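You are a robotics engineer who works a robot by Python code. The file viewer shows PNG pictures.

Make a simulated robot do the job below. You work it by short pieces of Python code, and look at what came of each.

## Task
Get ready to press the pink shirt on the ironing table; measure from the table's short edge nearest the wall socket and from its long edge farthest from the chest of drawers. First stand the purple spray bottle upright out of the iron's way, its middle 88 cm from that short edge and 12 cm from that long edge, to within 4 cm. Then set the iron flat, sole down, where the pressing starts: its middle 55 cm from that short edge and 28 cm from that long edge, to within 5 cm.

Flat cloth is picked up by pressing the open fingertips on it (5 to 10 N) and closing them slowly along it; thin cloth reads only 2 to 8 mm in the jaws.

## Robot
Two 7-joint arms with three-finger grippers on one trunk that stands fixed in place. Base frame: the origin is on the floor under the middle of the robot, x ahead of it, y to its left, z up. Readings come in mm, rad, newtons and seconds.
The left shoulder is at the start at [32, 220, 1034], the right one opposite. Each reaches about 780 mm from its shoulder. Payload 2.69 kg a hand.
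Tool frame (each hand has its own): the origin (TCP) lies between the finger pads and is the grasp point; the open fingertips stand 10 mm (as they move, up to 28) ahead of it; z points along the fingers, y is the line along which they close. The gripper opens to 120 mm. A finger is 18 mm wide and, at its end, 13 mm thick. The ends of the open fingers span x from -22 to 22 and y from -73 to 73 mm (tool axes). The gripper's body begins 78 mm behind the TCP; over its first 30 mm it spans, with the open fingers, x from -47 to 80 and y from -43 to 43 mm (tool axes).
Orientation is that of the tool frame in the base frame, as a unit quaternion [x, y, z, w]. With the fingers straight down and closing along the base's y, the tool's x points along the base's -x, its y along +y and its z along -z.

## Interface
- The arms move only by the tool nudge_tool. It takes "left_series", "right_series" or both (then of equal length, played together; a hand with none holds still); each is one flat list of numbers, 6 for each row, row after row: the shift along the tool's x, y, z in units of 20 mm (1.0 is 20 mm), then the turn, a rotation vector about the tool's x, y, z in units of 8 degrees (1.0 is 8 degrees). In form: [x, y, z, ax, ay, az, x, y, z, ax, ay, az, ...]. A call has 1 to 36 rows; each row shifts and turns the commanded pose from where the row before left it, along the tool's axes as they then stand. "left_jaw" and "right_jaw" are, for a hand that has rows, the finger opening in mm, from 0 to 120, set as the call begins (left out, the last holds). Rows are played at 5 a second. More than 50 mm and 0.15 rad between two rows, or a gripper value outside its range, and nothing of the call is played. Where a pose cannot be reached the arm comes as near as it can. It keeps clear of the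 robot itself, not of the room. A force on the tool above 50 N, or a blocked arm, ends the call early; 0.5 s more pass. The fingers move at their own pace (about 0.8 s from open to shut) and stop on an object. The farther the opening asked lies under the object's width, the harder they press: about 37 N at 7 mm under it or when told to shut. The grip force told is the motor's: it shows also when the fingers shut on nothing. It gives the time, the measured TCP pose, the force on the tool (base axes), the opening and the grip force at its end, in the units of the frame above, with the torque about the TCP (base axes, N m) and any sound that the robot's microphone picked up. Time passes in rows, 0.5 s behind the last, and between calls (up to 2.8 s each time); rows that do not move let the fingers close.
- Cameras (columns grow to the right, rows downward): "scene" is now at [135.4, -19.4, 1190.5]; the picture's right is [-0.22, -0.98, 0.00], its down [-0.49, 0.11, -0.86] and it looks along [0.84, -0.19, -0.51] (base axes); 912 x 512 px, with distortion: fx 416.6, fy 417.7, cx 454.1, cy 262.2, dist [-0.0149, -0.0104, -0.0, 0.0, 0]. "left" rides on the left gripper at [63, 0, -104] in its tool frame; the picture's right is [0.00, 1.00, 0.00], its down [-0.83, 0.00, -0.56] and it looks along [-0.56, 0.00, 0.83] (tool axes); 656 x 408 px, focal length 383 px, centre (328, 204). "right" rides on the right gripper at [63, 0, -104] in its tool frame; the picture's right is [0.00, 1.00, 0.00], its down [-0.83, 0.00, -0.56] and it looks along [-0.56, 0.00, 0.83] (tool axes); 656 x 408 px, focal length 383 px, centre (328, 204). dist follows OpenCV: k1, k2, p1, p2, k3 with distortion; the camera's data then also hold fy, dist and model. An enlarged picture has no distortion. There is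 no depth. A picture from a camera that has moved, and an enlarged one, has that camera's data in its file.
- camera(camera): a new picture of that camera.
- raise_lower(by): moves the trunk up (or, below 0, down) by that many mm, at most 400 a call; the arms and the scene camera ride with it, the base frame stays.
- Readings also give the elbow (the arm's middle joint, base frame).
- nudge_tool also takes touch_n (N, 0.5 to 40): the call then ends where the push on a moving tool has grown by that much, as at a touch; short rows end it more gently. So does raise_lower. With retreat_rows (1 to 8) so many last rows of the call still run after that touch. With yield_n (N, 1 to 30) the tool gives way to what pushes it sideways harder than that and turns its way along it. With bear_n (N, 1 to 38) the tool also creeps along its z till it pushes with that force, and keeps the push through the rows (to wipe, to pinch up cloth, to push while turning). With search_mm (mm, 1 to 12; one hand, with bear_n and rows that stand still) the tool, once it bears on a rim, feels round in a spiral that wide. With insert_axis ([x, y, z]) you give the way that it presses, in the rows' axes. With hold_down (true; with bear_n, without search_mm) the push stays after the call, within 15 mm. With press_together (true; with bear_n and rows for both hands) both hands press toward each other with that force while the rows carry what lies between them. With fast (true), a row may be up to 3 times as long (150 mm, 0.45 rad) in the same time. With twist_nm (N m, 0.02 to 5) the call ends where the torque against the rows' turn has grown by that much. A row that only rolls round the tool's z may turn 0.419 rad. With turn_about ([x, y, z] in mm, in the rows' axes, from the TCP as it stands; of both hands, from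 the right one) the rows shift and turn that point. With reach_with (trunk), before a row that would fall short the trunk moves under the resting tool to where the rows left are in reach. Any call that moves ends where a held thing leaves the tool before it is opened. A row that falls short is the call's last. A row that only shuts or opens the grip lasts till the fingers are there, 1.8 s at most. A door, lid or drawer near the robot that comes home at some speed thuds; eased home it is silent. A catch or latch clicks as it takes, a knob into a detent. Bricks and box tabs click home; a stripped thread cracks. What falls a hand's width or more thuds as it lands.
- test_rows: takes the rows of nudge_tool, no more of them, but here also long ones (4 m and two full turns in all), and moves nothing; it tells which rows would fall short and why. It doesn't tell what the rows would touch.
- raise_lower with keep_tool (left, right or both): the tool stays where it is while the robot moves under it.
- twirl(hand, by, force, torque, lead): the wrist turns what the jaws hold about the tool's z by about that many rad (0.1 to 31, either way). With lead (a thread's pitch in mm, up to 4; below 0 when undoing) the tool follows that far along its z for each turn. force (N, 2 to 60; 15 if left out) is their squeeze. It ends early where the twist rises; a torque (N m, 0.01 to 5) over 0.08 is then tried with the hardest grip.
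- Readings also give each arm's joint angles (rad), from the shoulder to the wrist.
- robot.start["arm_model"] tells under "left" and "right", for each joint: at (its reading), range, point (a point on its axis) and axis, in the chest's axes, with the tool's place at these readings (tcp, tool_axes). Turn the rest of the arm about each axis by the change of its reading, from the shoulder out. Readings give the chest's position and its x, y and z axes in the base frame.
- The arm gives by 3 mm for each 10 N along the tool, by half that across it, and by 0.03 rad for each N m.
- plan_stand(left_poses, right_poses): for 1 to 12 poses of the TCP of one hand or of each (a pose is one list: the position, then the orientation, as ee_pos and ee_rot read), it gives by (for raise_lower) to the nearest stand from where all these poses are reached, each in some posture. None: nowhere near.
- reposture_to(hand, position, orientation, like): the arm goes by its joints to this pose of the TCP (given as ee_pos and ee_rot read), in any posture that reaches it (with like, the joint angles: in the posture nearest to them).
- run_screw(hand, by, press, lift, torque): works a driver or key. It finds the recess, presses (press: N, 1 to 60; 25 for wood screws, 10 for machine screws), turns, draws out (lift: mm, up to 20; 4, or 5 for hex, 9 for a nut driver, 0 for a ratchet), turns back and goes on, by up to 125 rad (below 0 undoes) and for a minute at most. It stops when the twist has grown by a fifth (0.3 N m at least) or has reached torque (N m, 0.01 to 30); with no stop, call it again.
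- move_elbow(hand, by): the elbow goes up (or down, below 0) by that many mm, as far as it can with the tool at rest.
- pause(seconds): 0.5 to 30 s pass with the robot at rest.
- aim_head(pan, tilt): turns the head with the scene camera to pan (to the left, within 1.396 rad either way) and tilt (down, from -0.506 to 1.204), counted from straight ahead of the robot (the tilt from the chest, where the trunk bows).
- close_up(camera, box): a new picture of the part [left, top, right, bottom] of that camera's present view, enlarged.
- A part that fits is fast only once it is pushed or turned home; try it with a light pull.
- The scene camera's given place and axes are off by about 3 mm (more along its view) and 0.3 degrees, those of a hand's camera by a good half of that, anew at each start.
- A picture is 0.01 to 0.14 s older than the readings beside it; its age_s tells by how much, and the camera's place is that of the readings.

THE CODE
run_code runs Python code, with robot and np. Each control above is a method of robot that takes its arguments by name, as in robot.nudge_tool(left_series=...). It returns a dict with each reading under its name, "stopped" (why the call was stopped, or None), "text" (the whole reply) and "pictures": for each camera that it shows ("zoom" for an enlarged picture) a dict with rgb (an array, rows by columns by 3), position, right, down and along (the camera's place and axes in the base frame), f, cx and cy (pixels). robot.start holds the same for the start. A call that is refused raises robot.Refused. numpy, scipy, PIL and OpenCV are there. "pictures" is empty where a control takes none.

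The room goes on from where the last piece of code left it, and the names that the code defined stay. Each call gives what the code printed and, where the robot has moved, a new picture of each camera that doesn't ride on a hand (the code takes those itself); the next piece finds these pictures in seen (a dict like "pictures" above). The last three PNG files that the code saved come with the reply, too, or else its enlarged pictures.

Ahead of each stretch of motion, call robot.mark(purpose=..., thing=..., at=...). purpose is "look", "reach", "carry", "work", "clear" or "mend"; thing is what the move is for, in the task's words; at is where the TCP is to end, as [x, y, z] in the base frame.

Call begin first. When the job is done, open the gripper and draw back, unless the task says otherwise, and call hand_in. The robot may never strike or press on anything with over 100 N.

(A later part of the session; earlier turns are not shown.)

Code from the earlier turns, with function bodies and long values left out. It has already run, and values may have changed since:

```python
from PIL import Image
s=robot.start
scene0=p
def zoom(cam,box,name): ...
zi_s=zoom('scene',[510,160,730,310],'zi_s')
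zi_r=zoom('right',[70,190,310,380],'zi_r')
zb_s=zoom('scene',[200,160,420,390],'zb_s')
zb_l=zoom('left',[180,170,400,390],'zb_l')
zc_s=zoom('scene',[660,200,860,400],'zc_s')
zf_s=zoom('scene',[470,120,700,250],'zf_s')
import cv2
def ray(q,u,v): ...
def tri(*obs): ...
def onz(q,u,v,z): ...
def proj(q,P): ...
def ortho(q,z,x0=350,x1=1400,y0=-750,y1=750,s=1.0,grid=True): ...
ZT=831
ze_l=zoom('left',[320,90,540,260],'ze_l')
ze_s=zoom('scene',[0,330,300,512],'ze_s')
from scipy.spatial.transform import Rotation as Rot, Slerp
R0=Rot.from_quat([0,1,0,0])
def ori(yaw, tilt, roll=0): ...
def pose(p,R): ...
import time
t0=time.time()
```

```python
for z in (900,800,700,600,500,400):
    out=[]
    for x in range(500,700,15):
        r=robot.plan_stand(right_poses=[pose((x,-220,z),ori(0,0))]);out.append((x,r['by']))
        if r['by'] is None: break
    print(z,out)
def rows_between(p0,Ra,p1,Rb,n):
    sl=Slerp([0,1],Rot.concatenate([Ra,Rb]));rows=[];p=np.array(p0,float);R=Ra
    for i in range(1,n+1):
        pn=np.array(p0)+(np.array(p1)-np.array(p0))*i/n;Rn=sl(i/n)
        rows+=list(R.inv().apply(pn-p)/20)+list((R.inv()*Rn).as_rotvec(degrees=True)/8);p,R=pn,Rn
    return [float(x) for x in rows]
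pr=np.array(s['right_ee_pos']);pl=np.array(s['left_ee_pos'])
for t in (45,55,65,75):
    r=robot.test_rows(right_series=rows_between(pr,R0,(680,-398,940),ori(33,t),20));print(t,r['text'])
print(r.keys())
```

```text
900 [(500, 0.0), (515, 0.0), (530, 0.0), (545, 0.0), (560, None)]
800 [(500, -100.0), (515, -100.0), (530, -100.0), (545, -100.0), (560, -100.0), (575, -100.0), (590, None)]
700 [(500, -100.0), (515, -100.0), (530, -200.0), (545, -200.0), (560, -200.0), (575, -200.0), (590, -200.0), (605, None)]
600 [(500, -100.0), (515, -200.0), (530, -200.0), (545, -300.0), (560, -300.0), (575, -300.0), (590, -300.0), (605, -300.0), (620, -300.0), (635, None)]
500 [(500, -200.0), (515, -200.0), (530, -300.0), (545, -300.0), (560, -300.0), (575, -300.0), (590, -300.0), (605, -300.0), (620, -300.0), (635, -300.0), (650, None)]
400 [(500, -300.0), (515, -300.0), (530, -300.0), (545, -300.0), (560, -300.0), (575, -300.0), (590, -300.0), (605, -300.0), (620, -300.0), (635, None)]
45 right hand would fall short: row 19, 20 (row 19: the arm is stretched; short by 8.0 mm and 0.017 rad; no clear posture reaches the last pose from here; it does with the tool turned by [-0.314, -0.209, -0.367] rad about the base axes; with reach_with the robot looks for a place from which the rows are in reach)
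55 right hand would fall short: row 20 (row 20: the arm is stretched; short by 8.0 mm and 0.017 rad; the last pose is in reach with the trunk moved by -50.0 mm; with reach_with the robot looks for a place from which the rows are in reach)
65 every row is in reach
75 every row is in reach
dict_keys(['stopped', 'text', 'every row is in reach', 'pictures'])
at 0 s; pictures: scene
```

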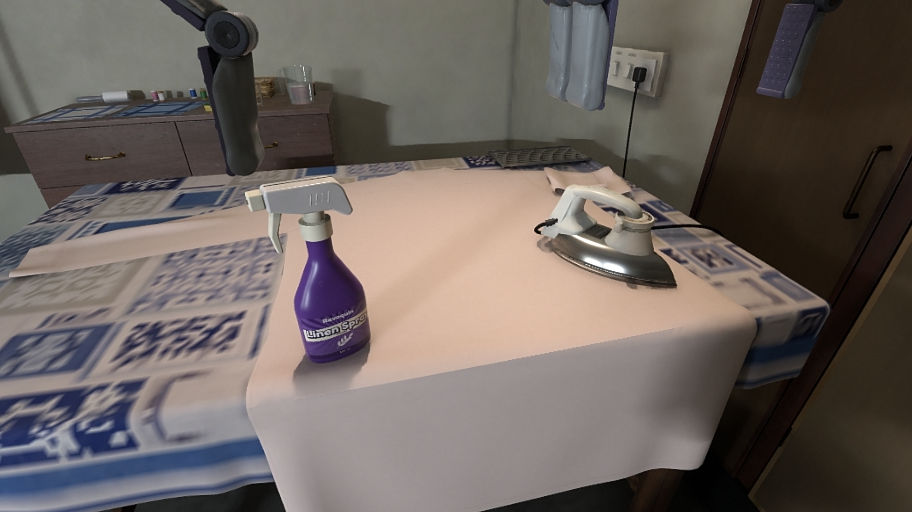

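```python
from scipy.optimize import least_squares
def by_at(W,el):
    R=ori(0,90+el-20);P=np.array(W)+220.4*R.apply([0,0,1])
    b=robot.plan_stand(right_poses=[pose(P,R)])['by']
    return -999 if b is None else b
for lev,c0,els in [(0,(32,1034),(20,0,-20,-40)),(-100,(60,934),(10,-5,-20,-40)),(-200,(85,834),(8,-5,-20,-40))]:
    pts=[]
    for el in els:
        lo,hi=470,580;d=np.array([np.cos(np.radians(el)),np.sin(np.radians(el))])
        for _ in range(7):
            m=(lo+hi)/2;w=np.array(c0)+m*d
            if by_at((w[0],-220.8,w[1]),el)>=lev: lo=m
            else: hi=m
        pts.append(np.array(c0)+lo*d)
    pts=np.array(pts)
    f=least_squares(lambda c:np.linalg.norm(pts-c[:2],axis=1)-c[2],[*c0,530])
    print(lev,f.x.round(1),f.fun.round(1),np.linalg.norm(pts-c0,axis=1).round(1))
for z in range(818,842,2):
    a=cv2.cvtColor(ortho(scene0,z,850,900,140,190,grid=False),cv2.COLOR_RGB2GRAY).astype(float)
    b=cv2.cvtColor(ortho(right0,z,850,900,140,190,grid=False),cv2.COLOR_RGB2GRAY).astype(float)
    a2=cv2.cvtColor(ortho(zc_s,z,500,560,-615,-560,grid=False),cv2.COLOR_RGB2GRAY).astype(float)
    b2=cv2.cvtColor(ortho(right0,z,500,560,-615,-560,grid=False),cv2.COLOR_RGB2GRAY).astype(float)
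    print(z,np.corrcoef(a.ravel(),b.ravel())[0,1].round(3),np.corrcoef(a2.ravel(),b2.ravel())[0,1].round(3))
```

```text
0 [-465.2 1233.   996.1] [ 2.6 -8.7  9.3 -3.2] [533.6 470.  470.  470. ]
-100 [-1380.2  1589.4  2041.6] [  3.  -10.1   9.6  -2.6] [533.6 470.  470.  470. ]
-200 [-1393.9  1512.   2086.3] [  3.6 -10.7   9.5  -2.4] [526.7 470.  470.  470. ]
818 -0.001 0.568
820 -0.037 0.498
822 -0.068 0.384
824 -0.111 0.284
826 -0.18 0.233
828 -0.225 0.207
830 -0.229 0.182
832 -0.212 0.154
834 -0.069 0.105
836 0.129 0.096
838 0.278 0.219
840 0.386 0.394
at 0 s; pictures: scene
```

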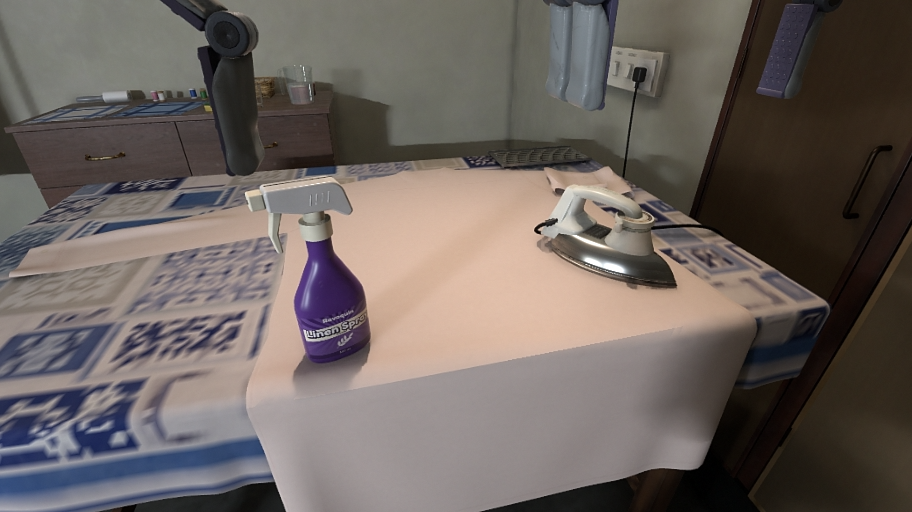

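```python
AM=s['arm_model']
def fk(hand,q,cp,cR):
    m=AM[hand];T=np.eye(4);pts=[]
    for i in range(7):
        p=np.array(m['point'][i]);a=np.array(m['axis'][i]);a=a/np.linalg.norm(a)
        pts.append((T@np.r_[p,1])[:3])
        R=Rot.from_rotvec(a*(q[i]-m['at'][i])).as_matrix();A=np.eye(4);A[:3,:3]=R;A[:3,3]=p-R@p;T=T@A
    tcp=(T@np.r_[m['tcp'],1])[:3];R=T[:3,:3]@np.array(m['tool_axes']).T
    return cp+cR@tcp,Rot.from_matrix(cR@R),np.array(pts)@cR.T+cp
cp0=np.array(s['chest position']);cR0=np.array(s['chest axes']).T
print(fk('right',AM['right']['at'],cp0,cR0)[0])
def ik(hand,P,R,q0,cp,cR):
    rg=np.array(AM[hand]['range'])
    def res(q):
        p,r,_=fk(hand,q,cp,cR)
        return np.r_[p-P,(r*R.inv()).as_rotvec()*400,(q-q0)*3]
    f=least_squares(res,np.clip(q0,rg[:,0]+1e-4,rg[:,1]-1e-4),bounds=(rg[:,0],rg[:,1]))
    return f.x,np.linalg.norm(f.fun[:6])
def track(hand,wps,q0,cp,cR,n=10):
    q=np.array(q0);p,R,_=fk(hand,q,cp,cR)
    for P1,R1 in wps:
        sl=Slerp([0,1],Rot.concatenate([R,R1]));em=0
        for i in range(1,n+1):
            q,e=ik(hand,p+(np.array(P1)-p)*i/n,sl(i/n),q,cp,cR);em=max(em,e)
        p,R=np.array(P1,float),R1
        pts=fk(hand,q,cp,cR)[2]
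        print('  ',P1,q.round(2),'err',round(em,1),'elbow',pts[3].round(),'wrist',pts[5].round())
    return q
cp1=cp0+[28,0,-100]
for roll in (0,179,-179):
    print('roll',roll)
    track('right',[((480,-350,1040),ori(17,35,roll/2)),((630,-435,1010),ori(34,65,roll)),((690,-394,945),ori(34,65,roll)),((790,-120,945),ori(10,65,roll))],AM['right']['at'],cp1,cR0)
print('left')
track('left',[((470,3,945),ori(23,60)),((555,38,892),ori(23,60)),((613,206,892),ori(0,60))],AM['left']['at'],cp1,cR0)
track('left',[((470,3,945),ori(23,60)),((555,38,892),ori(23,60)),((613,206,892),ori(0,60))],AM['left']['at'],cp0,cR0)
for roll in (179,-179):
    rr=rows_between(pr,R0,(480,-350,1100),ori(17,35,roll/2),14)+rows_between((480,-350,1100),ori(17,35,roll/2),(670,-400,960),ori(34,65,roll),16)
    print(roll,robot.test_rows(right_series=rr)['text'])
rr=rows_between(pl,R0,(470,3,945),ori(23,60),12)+rows_between((470,3,945),ori(23,60),(555,38,892),ori(23,60),5)+rows_between((555,38,892),ori(23,60),(613,206,892),ori(0,60),8)
print(robot.test_rows(left_series=rr)['text'])
```

```text
[ 354.8843  -198.37952 1155.28436]
roll 0
   (480, -350, 1040) [ 2.93  1.07  1.16  1.51 -1.2  -1.52  0.15] err 0.0 elbow [ 150. -464. 1068.] wrist [ 359. -387. 1220.]
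   (630, -435, 1010) [ 2.34  0.96  1.41  0.69 -0.7  -1.17 -0.93] err 0.0 elbow [ 231. -444. 1013.] wrist [ 464. -547. 1103.]
   (690, -394, 945) [ 2.14  0.8   1.46  0.54 -0.62 -1.04 -1.04] err 0.0 elbow [ 277. -409.  987.] wrist [ 524. -506. 1038.]
   (790, -120, 945) [ 2.33  0.07  0.66  0.67 -1.   -0.37  0.42] err 0.1 elbow [ 332. -225. 1040.] wrist [ 593. -155. 1038.]
roll 179
   (480, -350, 1040) [ 2.97  1.07  1.11  1.51 -1.18 -1.5   1.7 ] err 0.0 elbow [ 147. -463. 1072.] wrist [ 359. -387. 1221.]
   (630, -435, 1010) [ 2.42  0.95  1.22  0.68 -0.56 -1.14  2.15] err 0.0 elbow [ 228. -443. 1022.] wrist [ 465. -547. 1103.]
   (690, -394, 945) [ 2.19  0.79  1.28  0.54 -0.46 -1.02  2.05] err 0.0 elbow [ 276. -408.  994.] wrist [ 525. -506. 1038.]
   (790, -120, 945) [ 2.4  -0.09  0.11  0.67  0.06 -0.28  3.  ] err 0.1 elbow [ 326. -191. 1052.] wrist [ 593. -155. 1038.]
roll -179
   (480, -350, 1040) [ 2.82  1.09  1.33  1.51 -1.26 -1.58 -1.4 ] err 0.0 elbow [ 159. -467. 1057.] wrist [ 359. -387. 1220.]
   (630, -435, 1010) [ 2.07  1.25  1.87  1.64 -1.57 -0.88 -3.  ] err 142.2 elbow [ 174. -489.  964.] wrist [ 402. -415. 1088.]
   (690, -394, 945) [ 2.23  1.13  1.38  1.55 -1.57 -0.53 -3.  ] err 140.8 elbow [ 203. -472.  979.] wrist [ 457. -389. 1017.]
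   (790, -120, 945) [ 2.13  0.2   1.42  0.67 -1.8  -0.63 -2.61] err 105.2 elbow [ 343. -250.  999.] wrist [ 593. -155. 1038.]
left
   (470, 3, 945) [ 2.95 -0.14  1.05  1.8  -1.51 -1.37  2.1 ] err 0.0 elbow [ 209.  155. 1176.] wrist [ 294.  -72. 1055.]
   (555, 38, 892) [ 2.75 -0.12  0.84  1.69 -1.71 -1.22  2.1 ] err 0.0 elbow [ 259.  163. 1140.] wrist [ 379.  -37. 1002.]
   (613, 206, 892) [ 2.83  0.51  0.51  1.92 -2.28 -0.63  1.83] err 0.0 elbow [ 232.  350. 1131.] wrist [ 422.  206. 1002.]
   (470, 3, 945) [ 2.84 -0.34  0.82  1.8  -1.6  -1.16  2.34] err 0.0 elbow [ 202.  102. 1241.] wrist [ 294.  -72. 1055.]
   (555, 38, 892) [ 2.59 -0.33  0.58  1.59 -1.77 -1.02  2.32] err 0.0 elbow [ 253.  111. 1191.] wrist [ 379.  -37. 1002.]
   (613, 206, 892) [ 2.6   0.3   0.32  1.81 -2.75 -0.59  2.42] err 0.0 elbow [ 260.  298. 1198.] wrist [ 422.  206. 1002.]
179 every row is in reach
-179 right hand would fall short: row 26, 27, 28, 29, 30 (row 26: joint 7 at its end (1 is at the shoulder); short by 13.0 mm and 0.105 rad; another posture of the arm reaches the last pose; with reach_with the robot looks for a place from which the rows are in reach)
every row is in reach
at 0 s; pictures: scene
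```

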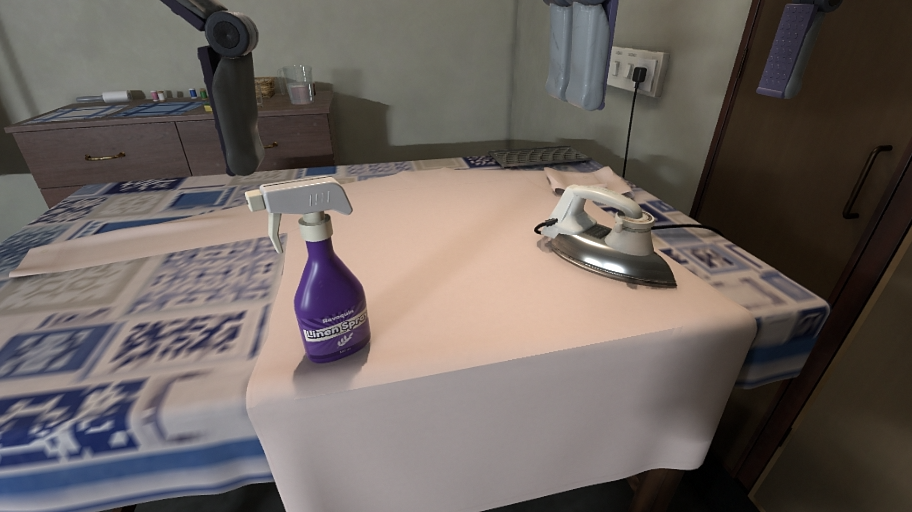

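```python
zi_s2=zoom('scene',[530,178,690,268],'zi_s2')
zi_r2=zoom('right',[115,265,265,360],'zi_r2')
```

```text
zi_s2 {'position': array([ 135.4,  -19.4, 1190.5]), 'right': array([-0.2155, -0.9765,  0.    ]), 'down': array([-0.4947,  0.1092, -0.8622]), 'along': array([ 0.8419, -0.1858, -0.5066]), 'f': 2350.2, 'cx': -428.3, 'cy': 478.9, 'age_s': 0.041, 'rgb': (514, 912, 3)}
zi_r2 {'position': array([ 293.1, -198. , 1258.6]), 'right': array([-3.8e-03,  1.0e+00, -3.0e-04]), 'down': array([0.8314, 0.0034, 0.5557]), 'along': array([ 0.5557,  0.0019, -0.8314]), 'f': 1643.0, 'cx': 920.7, 'cy': -262.0, 'age_s': 0.054, 'rgb': (408, 656, 3)}
at 0 s; pictures: zi_s2.png, zi_r2.png
```

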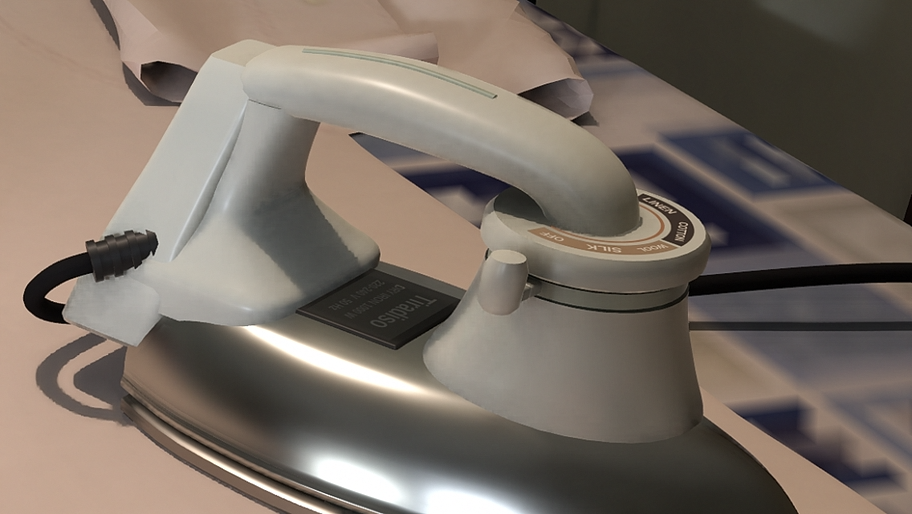

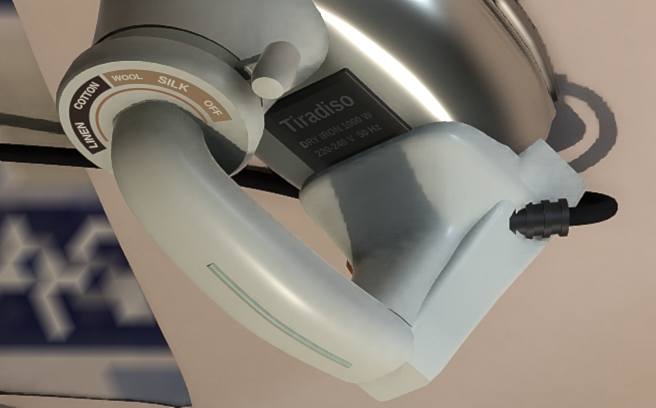

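```python
F={'g1':((304,51),(350,365)),'g2':((496,96),(210,265)),'lever':((508,257),(266,88)),'OFF':((552,238),(213,107)),'SILK':((604,247),(173,83)),'WOOL':((653,249),(127,77)),'COTTON':((681,232),(86,96)),'LINEN':((660,206),(88,136)),'plate1':((396,345),(347,69)),'plate2':((298,310),(410,129)),'heeltopL':((211,56),(430,382)),'heeltopR':((249,40),(381,401)),'rest':((63,314),(585,189))}
I={}
for k,(a,b) in F.items():
    I[k],e=tri((zi_s2,*a),(zi_r2,*b));print(k,I[k],e)
pts=np.array([I[k] for k in ('OFF','SILK','WOOL','COTTON','LINEN')]);zd=pts[:,2].mean()
pp=np.array([onz(zi_r2,*F[k][1],zd) for k in ('OFF','SILK','WOOL','COTTON','LINEN')])
f=least_squares(lambda c:np.linalg.norm(pp[:,:2]-c[:2],axis=1)-c[2],[640,-420,25]);print('dial',f.x,zd)
dc=f.x[:2];ht=(I['heeltopL']+I['heeltopR'])/2
for a,b in [(dc,ht),(I['g2'],I['g1']),(I['plate1'],I['plate2']),(dc,I['g1'])]:
    print(np.degrees(np.arctan2(b[1]-a[1],b[0]-a[0])))
for z in (825,828,831,834): print(z,onz(zi_s,648,438,z),onz(zi_s2,124,408,z))
# bottle silhouettes
def bmask(q):
    im=q['rgb'].astype(int);m=((im[...,2]-im[...,1])>22)&((im[...,0]-im[...,1])>8)
    m=cv2.morphologyEx(m.astype(np.uint8),cv2.MORPH_CLOSE,np.ones((25,25),np.uint8))
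    c=max(cv2.findContours(m,cv2.RETR_EXTERNAL,cv2.CHAIN_APPROX_NONE)[0],key=cv2.contourArea)[:,0]
    return c
print('collar top centre',tri((zb_s,468,133),(zb_l,288,279)),'neck',tri((zb_s,480,190),(zb_l,297,228)))
print('base front',[onz(zb_s,u,v,832) for u,v in [(458,445),(480,452),(520,445),(560,427),(590,404)]])
```

```text
g1 [ 727.8 -368.9  950.9] [0.2, 0.2]
g2 [ 676.5 -398.4  954.3] [0.5, 0.5]
lever [ 634.8 -382.8  926.3] [0.6, 0.6]
OFF [ 640.8 -398.9  927.7] [0.8, 0.8]
SILK [ 629.9 -407.   929.1] [0.8, 0.8]
WOOL [ 628.1 -420.1  928.2] [1.2, 1.2]
COTTON [ 635.4 -433.4  928.6] [1.1, 1.1]
LINEN [ 650.4 -436.8  929.5] [1.3, 1.3]
plate1 [ 672.  -379.8  881.9] [0.5, 0.5]
plate2 [ 701.1 -364.8  880.4] [0.2, 0.2]
heeltopL [ 745.4 -349.1  944.5] [0.3, 0.3]
heeltopR [ 754.6 -365.9  944.9] [0.3, 0.3]
rest [ 758.4 -317.4  856.2] [0.1, 0.1]
dial [ 649.12286114 -416.61244457   20.52177956] 928.6200000000001
30.36964362732897
29.901000200800542
27.269471988458054
31.234021618995367
825 [ 589.2 -478.6  825. ] [ 748.5 -337.7  825. ]
828 [ 585.5 -474.9  828. ] [ 743.5 -335.1  828. ]
831 [ 581.7 -471.1  831. ] [ 738.5 -332.5  831. ]
834 [ 578.  -467.3  834. ] [ 733.4 -329.9  834. ]
collar top centre (array([ 555. ,   38.3, 1007.9]), [1.1, 1.1]) neck (array([551.7,  38.4, 978.1]), [2.6, 2.6])
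base front [array([540.3,  70.8, 832. ]), array([532.1,  58.7, 832. ]), array([533. ,  37.6, 832. ]), array([542.8,  16. , 832. ]), array([558.6,  -1.2, 832. ])]
at 0 s; pictures: none, as the robot has not moved
```

```python
def onplane(q,u,v,P0,n):
    o,d=ray(q,u,v);return (o+d*((np.array(P0)-o)@n)/(d@n)).round(1)
n=np.array([.922,.386,0])
print([onplane(zb_s,u,v,(555,38,0),n) for u,v in [(423,320),(579,295),(448,430),(593,392)]])
print([onplane(zb_l,u,v,(555,38,0),n) for u,v in [(247,158),(372,150),(268,82),(376,75)]])
robot.mark(purpose='reach',thing='purple spray bottle',at=[330,96,1044])
r=robot.raise_lower(by=-95);print(r['text']);last=r
```

```text
[array([540.2,  73.3, 916.7]), array([572. ,  -2.6, 899.1]), array([540. ,  73.9, 843.8]), array([572.3,  -3.3, 829.2])]
[array([572.4,  -3.5, 895.8]), array([537.7,  79.4, 928.5]), array([572.1,  -2.8, 811.3]), array([537.5,  79.7, 852.3])]
time_s: 1.7
left_ee_pos: [330.1, 96.4, 1044.6]
left_ee_rot: [-0.002, 1.0, -0.001, 0.002]
left_wrist_force: [-0.2, 0.4, 0.1]
left_torque: [0.02, 0.0, 0.02]
left_opening: 120.0
left_gripper_force: 0.1
left_joint angles: [2.964, 0.44, 1.618, 1.51, -0.766, -1.974, 1.267]
left_elbow: [240.1, 316.2, 1139.1]
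right_ee_pos: [388.0, -196.6, 1006.8]
right_ee_rot: [0.001, 0.997, -0.001, -0.075]
right_wrist_force: [0.0, 0.7, -0.1]
right_torque: [-0.01, -0.02, -0.01]
right_opening: 120.3
right_gripper_force: 0.1
right_joint angles: [2.964, 0.592, 1.278, 1.386, -0.791, -2.011, 0.848]
right_elbow: [233.6, -362.3, 1120.4]
trunk travel left (down, up): [-303.0, 135.0]
chest position: [42.2, 1.0, 941.0]
chest axes: [[0.8625, 0.0, -0.5061], [0.0, 1.0, 0.0], [0.5061, 0.0, 0.8625]]
head pan, tilt: [-0.216, 0.531]
the right hand was carried 34.0 mm aside
at 2 s; pictures: scene
```

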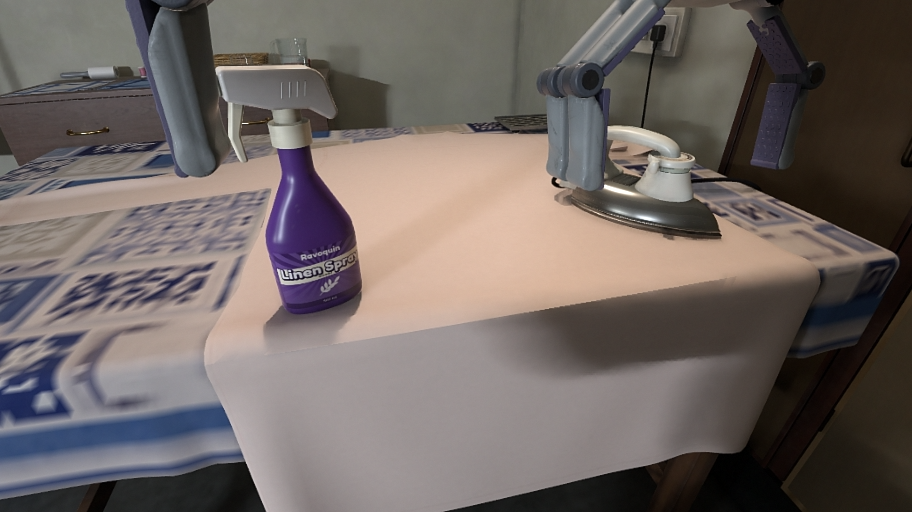

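```python
scene1=seen['scene'];print({k:v for k,v in scene1.items() if k!='rgb'})
left1=robot.camera(camera='left')['pictures']['left'];right1=robot.camera(camera='right')['pictures']['right']
zb_s1=zoom('scene',[190,55,420,325],'zb_s1')
zi_s3=zoom('scene',[545,118,745,245],'zi_s3')
Image.fromarray(np.hstack([left1['rgb'],right1['rgb']])).save('h1.png')
def corr(qa,qb,z,box):
    a=cv2.cvtColor(ortho(qa,z,*box,grid=False),cv2.COLOR_RGB2GRAY).astype(float)
    b=cv2.cvtColor(ortho(qb,z,*box,grid=False),cv2.COLOR_RGB2GRAY).astype(float)
    return np.corrcoef(a.ravel(),b.ravel())[0,1].round(3)
for z in range(820,842,2):
    print(z,corr(scene0,scene1,z,(540,880,160,330)),corr(scene0,scene1,z,(505,620,-660,-550)),corr(left0,left1,z,(540,720,150,260)),corr(scene1,left0,z,(540,880,160,330)))
```

```text
{'position': array([ 180.8,  -19.4, 1082. ]), 'right': array([-0.2154, -0.9765,  0.    ]), 'down': array([-0.4945,  0.1091, -0.8623]), 'along': array([ 0.8421, -0.1857, -0.5064]), 'f': 416.6, 'cx': 454.1, 'cy': 262.2, 'fy': 417.7, 'dist': array([-0.0149, -0.0104, -0.    ,  0.    ,  0.    ]), 'model': 'radial', 'age_s': 0.045}
zb_s1 {'position': array([ 180.8,  -19.4, 1082. ]), 'right': array([-0.2154, -0.9765,  0.    ]), 'down': array([-0.4945,  0.1091, -0.8623]), 'along': array([ 0.8421, -0.1857, -0.5064]), 'f': 784.3, 'cx': 740.3, 'cy': 394.8, 'age_s': 0.045, 'rgb': (514, 912, 3)}
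zi_s3 {'position': array([ 180.8,  -19.4, 1082. ]), 'right': array([-0.2154, -0.9765,  0.    ]), 'down': array([-0.4945,  0.1091, -0.8623]), 'along': array([ 0.8421, -0.1857, -0.5064]), 'f': 1664.6, 'cx': -314.8, 'cy': 582.3, 'age_s': 0.045, 'rgb': (514, 912, 3)}
820 0.849 0.777 0.971 0.341
822 0.927 0.867 0.986 0.465
824 0.979 0.942 0.995 0.639
826 0.995 0.982 0.997 0.819
828 0.966 0.998 0.993 0.93
830 0.896 0.982 0.98 0.898
832 0.79 0.928 0.96 0.734
834 0.664 0.812 0.933 0.516
836 0.534 0.552 0.898 0.329
838 0.423 0.366 0.857 0.214
840 0.337 0.403 0.808 0.165
at 2 s; pictures: zb_s1.png, zi_s3.png, h1.png
```

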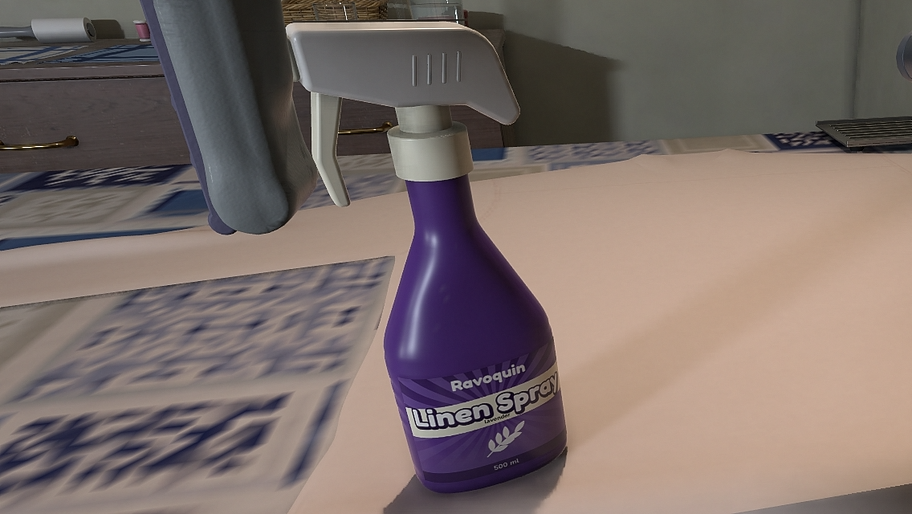

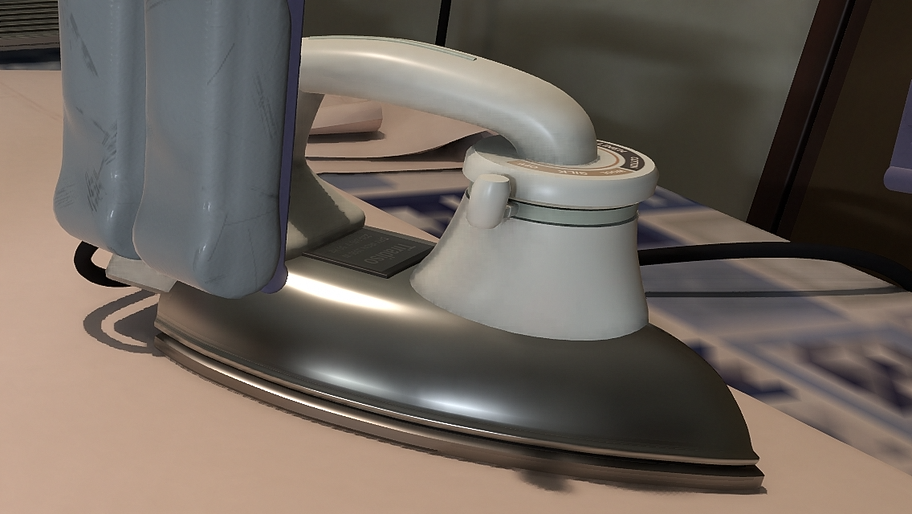

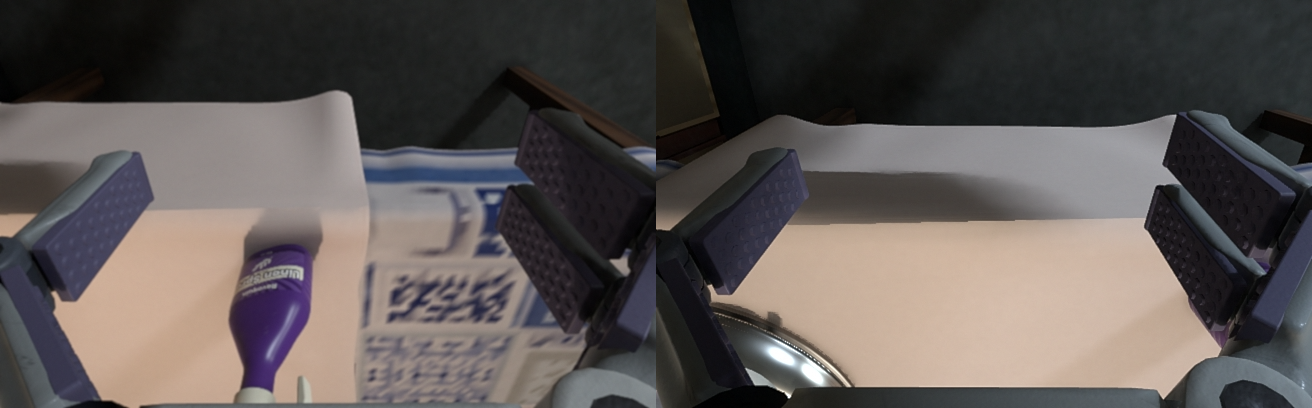

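```python
ZT=827
print('edge',[onz(zc_s,u,v,ZT) for u,v in [(270,48),(500,183),(600,243),(540,283)]])
print('trigger',tri((zb_s,391,207),(zb_s1,343,206)),tri((zb_s,391,207),(zb_s1,343,206),(zb_l,360,218),(left1,303,376)))
print('collar top',tri((zb_s,468,133),(zb_s1,427,129)),tri((zb_s,468,133),(zb_s1,427,129),(zb_l,288,279)))
print('500ml',tri((zb_s,536,424),(zb_s1,506,464)),'Ravoquin',tri((zb_s,520,349),(zb_s1,488,379)),tri((zb_s,520,349),(zb_s1,488,379),(zb_l,294,112)))
print([onplane(zb_s1,u,v,(557,38,0),n) for u,v in [(385,345),(552,330),(418,478),(567,440)]])
print('base',[onz(zb_s1,u,v,829) for u,v in [(425,487),(447,493),(500,484),(545,466),(566,448)]])
for k,a,b in [('g2',(496,96),(475,57)),('lever',(508,257),(492,179)),('SILK',(604,247),(566,171)),('plate1',(396,345),(386,274))]:
    print(k,tri((zi_s2,*a),(zi_s3,*b)))
print('tip',tri((zi_s,649,437),(zi_s3,762,488)),'heel',tri((zi_s2,122,407),(zi_s3,154,345)))
from scipy.interpolate import CubicSpline
def cur(hand,r=None):
    r=r or last;return np.array(r[hand+'_ee_pos'],float),Rot.from_quat(r[hand+'_ee_rot'])
def path(p0,Ra,wps,step=30,astep=6.5,ease=True,nmin=3):
    P=np.array([p0]+[w[0] for w in wps],float);Rs=Rot.concatenate([Ra]+[w[1] for w in wps])
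    d=[max(np.linalg.norm(P[i+1]-P[i])/step,np.degrees((Rs[i].inv()*Rs[i+1]).magnitude())/astep,1e-3) for i in range(len(wps))]
    T=np.r_[0,np.cumsum(d)]
    from scipy.interpolate import PchipInterpolator
    cs=PchipInterpolator(T,P);sl=Slerp(T,Rs)
    N=max(nmin,int(np.ceil(T[-1]))+(2 if ease else 0))
    w=np.ones(N)
    if ease and N>=4: w[[0,-1]]=0.35;w[[1,-2]]=0.7
    ts=np.minimum(np.cumsum(w)/w.sum()*T[-1],T[-1])
    return [(cs(t),sl(t)) for t in ts]
def torows(p,R,ps):
    rows=[]
    for pn,Rn in ps:
        rows+=list(R.inv().apply(pn-p)/20)+list((R.inv()*Rn).as_rotvec(degrees=True)/8);p,R=pn,Rn
    return [float(x) for x in rows]
cp=np.array(last['chest position']);cR=np.array(last['chest axes']).T
B=np.array([557,38,885.]);Rb=ori(20,58)
pre=B-85*Rb.apply([0,0,1])
track('left',[(pre.round(),Rb),(B,Rb),((618,202,885),ori(0,58))],last['left_joint angles'],cp,cR)
print(fk('right',last['right_joint angles'],cp,cR)[2].round())
p,R=cur('left')
ps=path(p,R,[(pre,Rb),(B,Rb),(B+[0,0,30],Rb),((618,202,915),ori(0,58)),((618,202,885),ori(0,58))]);print(len(ps))
print(robot.test_rows(left_series=torows(p,R,ps))['text'])
```

```text
edge [array([ 811.7, -682.4,  827. ]), array([ 591.1, -680.8,  827. ]), array([ 520.8, -678.9,  827. ]), array([ 495.9, -607. ,  827. ])]
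trigger (array([539.8,  75.4, 981.8]), [0.1, 0.1]) (array([538.1,  75.4, 981.9]), [0.8, 0.5, 0.6, 1.5])
collar top (array([ 554.6,   37.6, 1008.9]), [0.1, 0.1]) (array([ 554.3,   38.1, 1008.6]), [0.9, 0.6, 1.5])
500ml (array([537.3,  28.2, 841.3]), [0.2, 0.2]) Ravoquin (array([539.5,  29.7, 891.6]), [0.1, 0.1]) (array([537.4,  29.5, 892.8]), [0.3, 0.1, 0.2])
[array([542.1,  73.5, 913.9]), array([574. ,  -2.7, 898.9]), array([541.9,  74. , 836.1]), array([574.1,  -2.8, 828. ])]
base [array([543.2,  72.1, 829. ]), array([535.3,  60.1, 829. ]), array([537.3,  33.3, 829. ]), array([549. ,   9.7, 829. ]), array([564.4,  -2.1, 829. ])]
g2 (array([ 687.5, -406.3,  949.4]), [0.3, 0.3])
lever (array([ 644.1, -390. ,  921.2]), [0.2, 0.2])
SILK (array([ 644.1, -418. ,  921.7]), [0.9, 0.9])
plate1 (array([ 683.7, -387.9,  875. ]), [0.3, 0.3])
tip (array([ 584.4, -474.2,  829.3]), [0.0, 0.0]) heel (array([ 743. , -333.9,  828.8]), [0.2, 0.2])
   [489.  13. 930.] [ 2.9   0.02  1.22  1.81 -1.76 -1.56  2.04] err 0.0 elbow [ 269.  201. 1134.] wrist [ 313.  -51. 1047.]
   [557.  38. 885.] [ 2.76  0.05  1.07  1.7  -1.92 -1.42  2.  ] err 0.0 elbow [ 298.  212. 1100.] wrist [ 381.  -26. 1002.]
   (618, 202, 885) [ 2.82  0.69  0.86  1.87 -2.2  -0.84  1.51] err 0.0 elbow [ 251.  390. 1074.] wrist [ 431.  202. 1002.]
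[[  59. -153.  931.]
 [  59. -219.  931.]
 [ 107. -268.  986.]
 [ 233. -359. 1121.]
 [ 301. -321. 1165.]
 [ 421. -197. 1226.]
 [ 413. -197. 1171.]]
23
every row is in reach
at 2 s; pictures: scene
```

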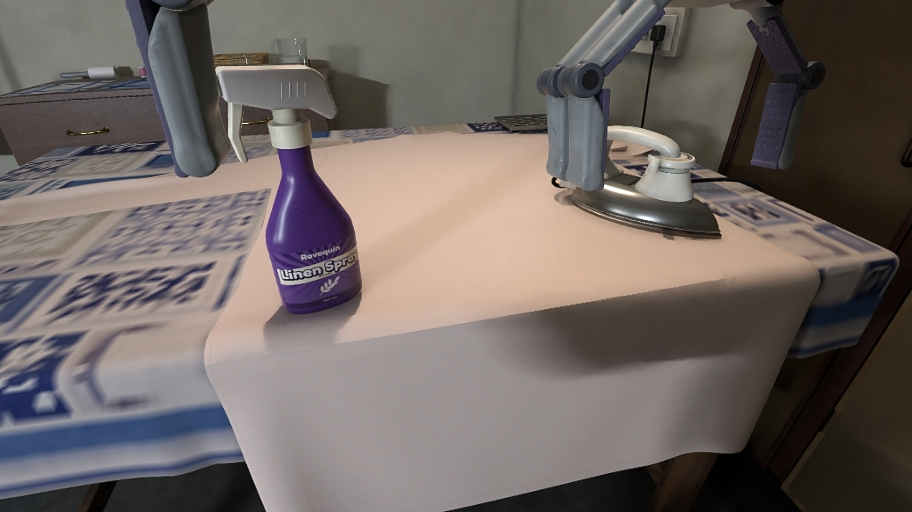

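```python
CMD={}
def go(hand,wps,jaw=None,step=30,astep=6.5,ease=True,hold=0,prehold=0,test=False,nmin=3,**kw):
    global last
    p,R=CMD.get(hand) or cur(hand)
    ps=path(p,R,wps,step,astep,ease,nmin) if wps else []
    rows=[0.]*6*prehold+torows(p,R,ps)+[0.]*6*hold
    if test: return robot.test_rows(**{hand+'_series':rows})['text']
    a={hand+'_series':rows}
    if jaw is not None:a[hand+'_jaw']=jaw
    last=robot.nudge_tool(**a,**kw)
    if ps: CMD[hand]=ps[-1] if not last['stopped'] else None
    print(len(rows)//6,'rows');print('\n'.join(l for l in last['text'].split('\n') if not l.startswith('right' if hand=='left' else 'left')))
    return last
B=np.array([557.5,37.7,882.]);Rb=ori(22,55)
pre=B-70*Rb.apply([0,0,1])
robot.mark(purpose='reach',thing='purple spray bottle',at=[float(x) for x in B])
go('left',[(pre,Rb)],step=25,astep=6)
left2=robot.camera(camera='left')['pictures']['left']
im=cv2.resize(left2['rgb'],None,fx=2,fy=2,interpolation=cv2.INTER_CUBIC)
u=np.array([-.386,.922,0])
for z in (835,860,882,900):
    for k in (-41,0,41):
        a=proj(left2,np.r_[B[:2],z]+k*u)[0]*2;cv2.circle(im,tuple(int(x) for x in a),3,(0,255,0),-1)
Image.fromarray(im).save('l2.png')
```

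```text
12 rows
time_s: 4.6
left_ee_pos: [502.5, 15.7, 919.6]
left_ee_rot: [-0.166, 0.872, 0.089, 0.451]
left_wrist_force: [-0.5, 0.8, -0.8]
left_torque: [-0.05, 0.01, -0.05]
left_opening: 120.0
left_gripper_force: 0.1
left_joint angles: [2.791, 0.051, 1.279, 1.744, -1.801, -1.623, 1.977]
left_elbow: [290.7, 206.8, 1109.9]
left joints allow a turn about the tool's z of: [4.887, -1.047]
trunk travel left (down, up): [-303.0, 135.0]
chest position: [42.3, 1.0, 941.1]
chest axes: [[0.8625, 0.0, -0.5061], [0.0, 1.0, 0.0], [0.5061, 0.0, 0.8625]]
head pan, tilt: [-0.216, 0.531]
at 5 s; pictures: scene, l2.png
```

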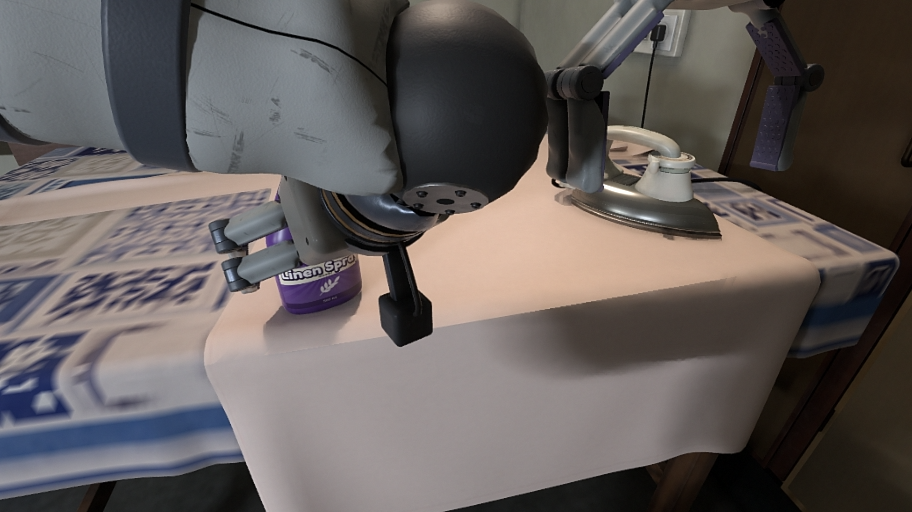

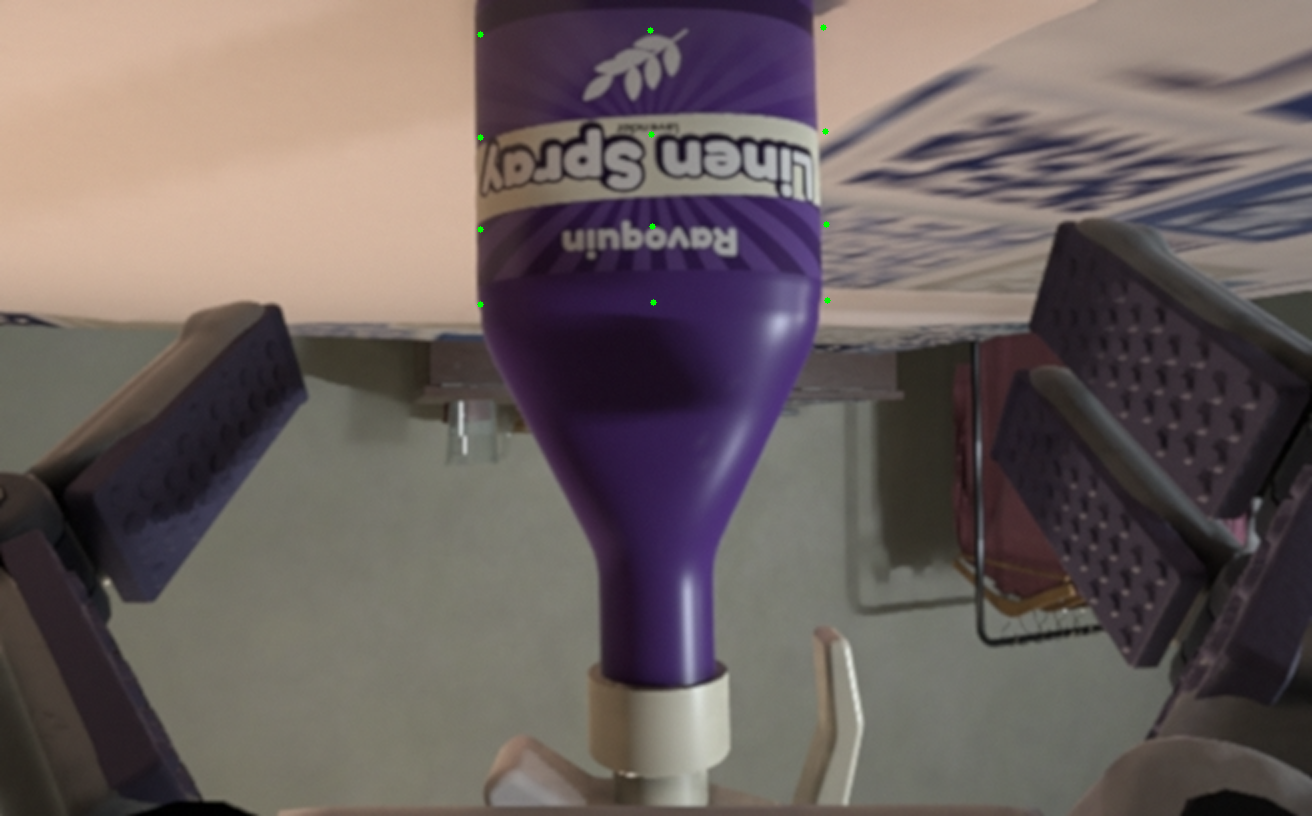

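```python
B=np.array([558.5,37.3,883.])
go('left',[(B,Rb)],step=20)
go('left',[],jaw=74,hold=2)
left3=robot.camera(camera='left')['pictures']['left'];Image.fromarray(left3['rgb']).save('l3.png')
```

```text
6 rows
time_s: 6.3
left_ee_pos: [557.2, 36.6, 880.5]
left_ee_rot: [-0.166, 0.872, 0.088, 0.452]
left_wrist_force: [0.0, -0.3, 0.7]
left_torque: [0.02, 0.01, 0.01]
left_opening: 120.0
left_gripper_force: 0.1
left_joint angles: [2.681, 0.079, 1.169, 1.651, -1.927, -1.501, 1.929]
left_elbow: [309.4, 215.1, 1083.2]
left joints allow a turn about the tool's z of: [4.887, -1.396]
trunk travel left (down, up): [-303.0, 135.0]
chest position: [42.3, 1.0, 941.4]
chest axes: [[0.8627, 0.0, -0.5057], [0.0, 1.0, 0.0], [0.5057, 0.0, 0.8627]]
head pan, tilt: [-0.216, 0.531]
2 rows
time_s: 7.8
left_ee_pos: [557.2, 36.4, 880.9]
left_ee_rot: [-0.168, 0.872, 0.088, 0.452]
left_wrist_force: [0.2, -0.6, 0.2]
left_mean force: [-0.09, -0.4, 0.27]
left_torque: [-0.04, -0.04, -0.02]
left_opening: 80.2
left_gripper_force: 34.7
left_joint angles: [2.683, 0.077, 1.169, 1.646, -1.925, -1.504, 1.932]
left_elbow: [309.4, 215.1, 1083.2]
left joints allow a turn about the tool's z of: [4.887, -1.396]
trunk travel left (down, up): [-303.0, 135.0]
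chest position: [42.2, 1.0, 941.4]
chest axes: [[0.8627, 0.0, -0.5057], [0.0, 1.0, 0.0], [0.5057, 0.0, 0.8627]]
head pan, tilt: [-0.216, 0.531]
at 8 s; pictures: scene, l3.png
```

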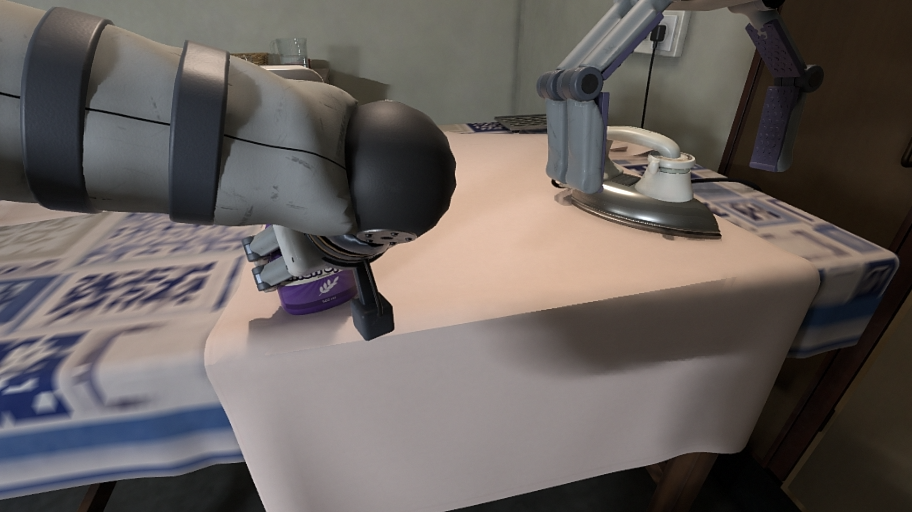

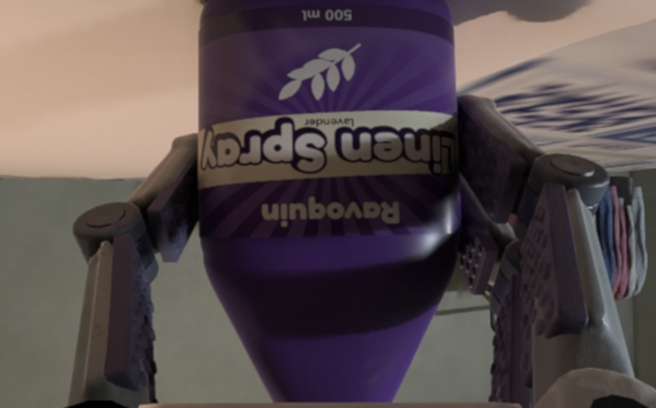

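```python
T=np.array([619.5,202.5,883.]);Rt=ori(0,55)
robot.mark(purpose='carry',thing='purple spray bottle',at=[float(x) for x in T])
go('left',[(B+[1,2,28],Rb),((B+T)/2+[0,0,45],ori(11,55)),(T+[-1,-3,28],Rt),(T+[0,0,10],Rt)],step=20)
left4=robot.camera(camera='left')['pictures']['left'];Image.fromarray(left4['rgb']).save('l4.png')
```

```text
14 rows
time_s: 11.1
left_ee_pos: [618.8, 201.2, 892.1]
left_ee_rot: [0.0, 0.887, -0.001, 0.462]
left_wrist_force: [0.5, 0.1, -4.7]
left_torque: [-0.03, 0.06, -0.03]
left_opening: 80.2
left_gripper_force: 35.1
left_joint angles: [2.642, 0.77, 1.159, 1.815, -2.112, -1.004, 1.272]
left_elbow: [260.9, 402.5, 1037.8]
left joints allow a turn about the tool's z of: [4.363, -1.92]
trunk travel left (down, up): [-303.0, 135.0]
chest position: [43.2, -0.0, 940.7]
chest axes: [[0.8618, 0.0, -0.5073], [0.0, 1.0, -0.0001], [0.5073, 0.0001, 0.8618]]
head pan, tilt: [-0.216, 0.531]
at 11 s; pictures: scene, l4.png
```

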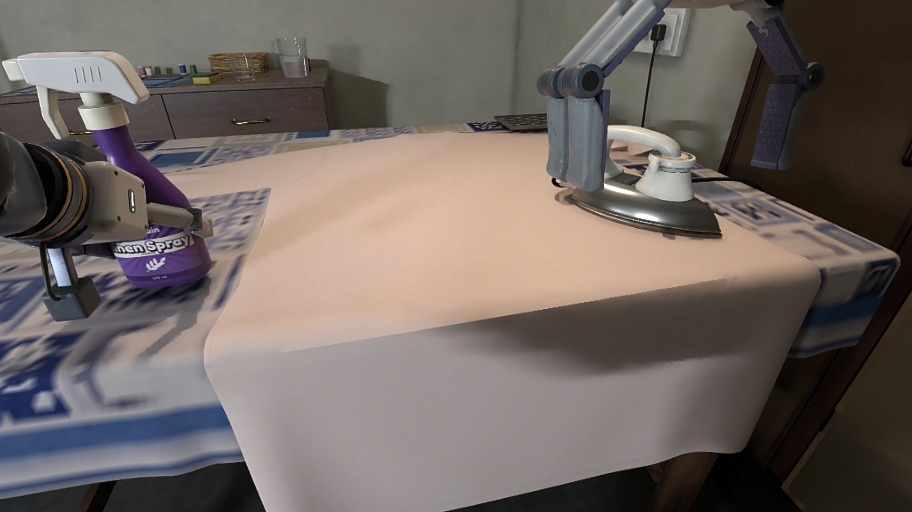

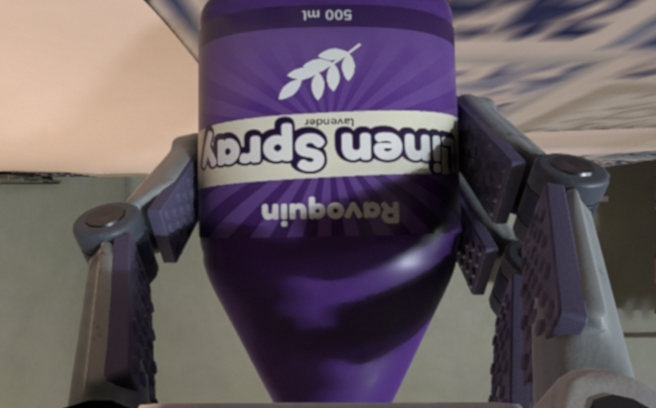

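```python
go('left',[(T+[0,0,-7],Rt)],step=2.5,ease=False,touch_n=4)
```

```text
7 rows
time_s: 12.9
left_ee_pos: [620.1, 202.1, 880.2]
left_ee_rot: [0.0, 0.888, 0.0, 0.461]
left_wrist_force: [0.2, 0.3, -2.0]
left_torque: [0.05, 0.06, 0.01]
left_opening: 80.2
left_gripper_force: 34.9
left_joint angles: [2.625, 0.771, 1.145, 1.827, -2.147, -0.995, 1.3]
left_elbow: [264.8, 406.4, 1036.1]
left joints allow a turn about the tool's z of: [4.538, -1.92]
trunk travel left (down, up): [-302.0, 136.0]
chest position: [43.1, -0.0, 940.6]
chest axes: [[0.8619, 0.0, -0.5072], [0.0, 1.0, -0.0001], [0.5072, 0.0001, 0.8619]]
head pan, tilt: [-0.216, 0.531]
stopped in row 7 (left hand): the force on the tool changed by as much as was asked; the commanded pose now lies on the row's line, as far along as the tool got
at 13 s; pictures: scene
```

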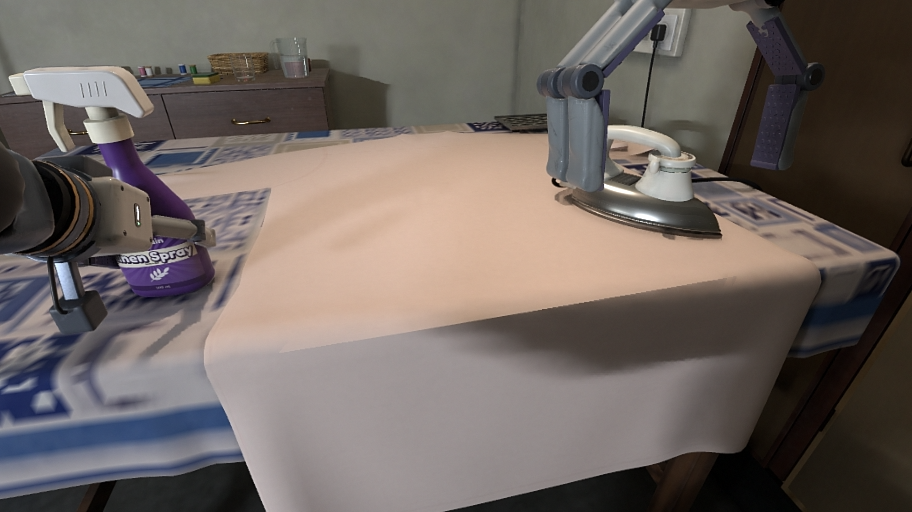

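```python
p,_=cur('left')
robot.mark(purpose='clear',thing='purple spray bottle',at=[475,245,975])
go('left',[],jaw=118,hold=1)
go('left',[(p-85*Rt.apply([0,0,1]),Rt),((475,245,975),Rt)],step=25)
left5=robot.camera(camera='left')['pictures']['left'];Image.fromarray(left5['rgb']).save('l5.png')
zb_s2=zoom('scene',[0,55,260,315],'zb_s2')
```

```text
1 rows
time_s: 13.7
left_ee_pos: [620.1, 202.0, 880.4]
left_ee_rot: [0.001, 0.888, -0.001, 0.461]
left_wrist_force: [-0.3, 0.2, -0.5]
left_mean force: [-0.1, 0.2, -0.84]
left_torque: [0.0, 0.0, -0.02]
left_opening: 118.1
left_gripper_force: 0.1
left_joint angles: [2.625, 0.771, 1.145, 1.827, -2.145, -0.993, 1.3]
left_elbow: [264.8, 406.4, 1036.1]
left joints allow a turn about the tool's z of: [4.538, -1.92]
trunk travel left (down, up): [-302.0, 136.0]
chest position: [43.0, -0.1, 940.7]
chest axes: [[0.862, 0.0, -0.507], [0.0, 1.0, 0.0], [0.507, 0.0, 0.862]]
head pan, tilt: [-0.216, 0.531]
10 rows
time_s: 16.2
left_ee_pos: [473.9, 244.2, 976.5]
left_ee_rot: [0.0, 0.887, 0.0, 0.462]
left_wrist_force: [-0.5, 0.5, -0.6]
left_torque: [-0.05, 0.01, 0.0]
left_opening: 118.1
left_gripper_force: 0.1
left_joint angles: [2.677, 1.143, 1.642, 2.258, -1.873, -1.456, 1.126]
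left_elbow: [183.7, 474.8, 1015.1]
left joints allow a turn about the tool's z of: [4.014, -1.92]
trunk travel left (down, up): [-302.0, 136.0]
chest position: [42.9, -0.1, 940.6]
chest axes: [[0.862, 0.0, -0.507], [0.0, 1.0, 0.0], [0.507, 0.0, 0.862]]
head pan, tilt: [-0.216, 0.531]
zb_s2 {'position': array([ 181.1,  -19.4, 1081.3]), 'right': array([-0.2153, -0.9765,  0.    ]), 'down': array([-0.4947,  0.1091, -0.8622]), 'along': array([ 0.842 , -0.1857, -0.5066]), 'f': 786.4, 'cx': 942.8, 'cy': 410.5, 'age_s': 0.054, 'rgb': (514, 912, 3)}
at 16 s; pictures: scene, l5.png, zb_s2.png
```

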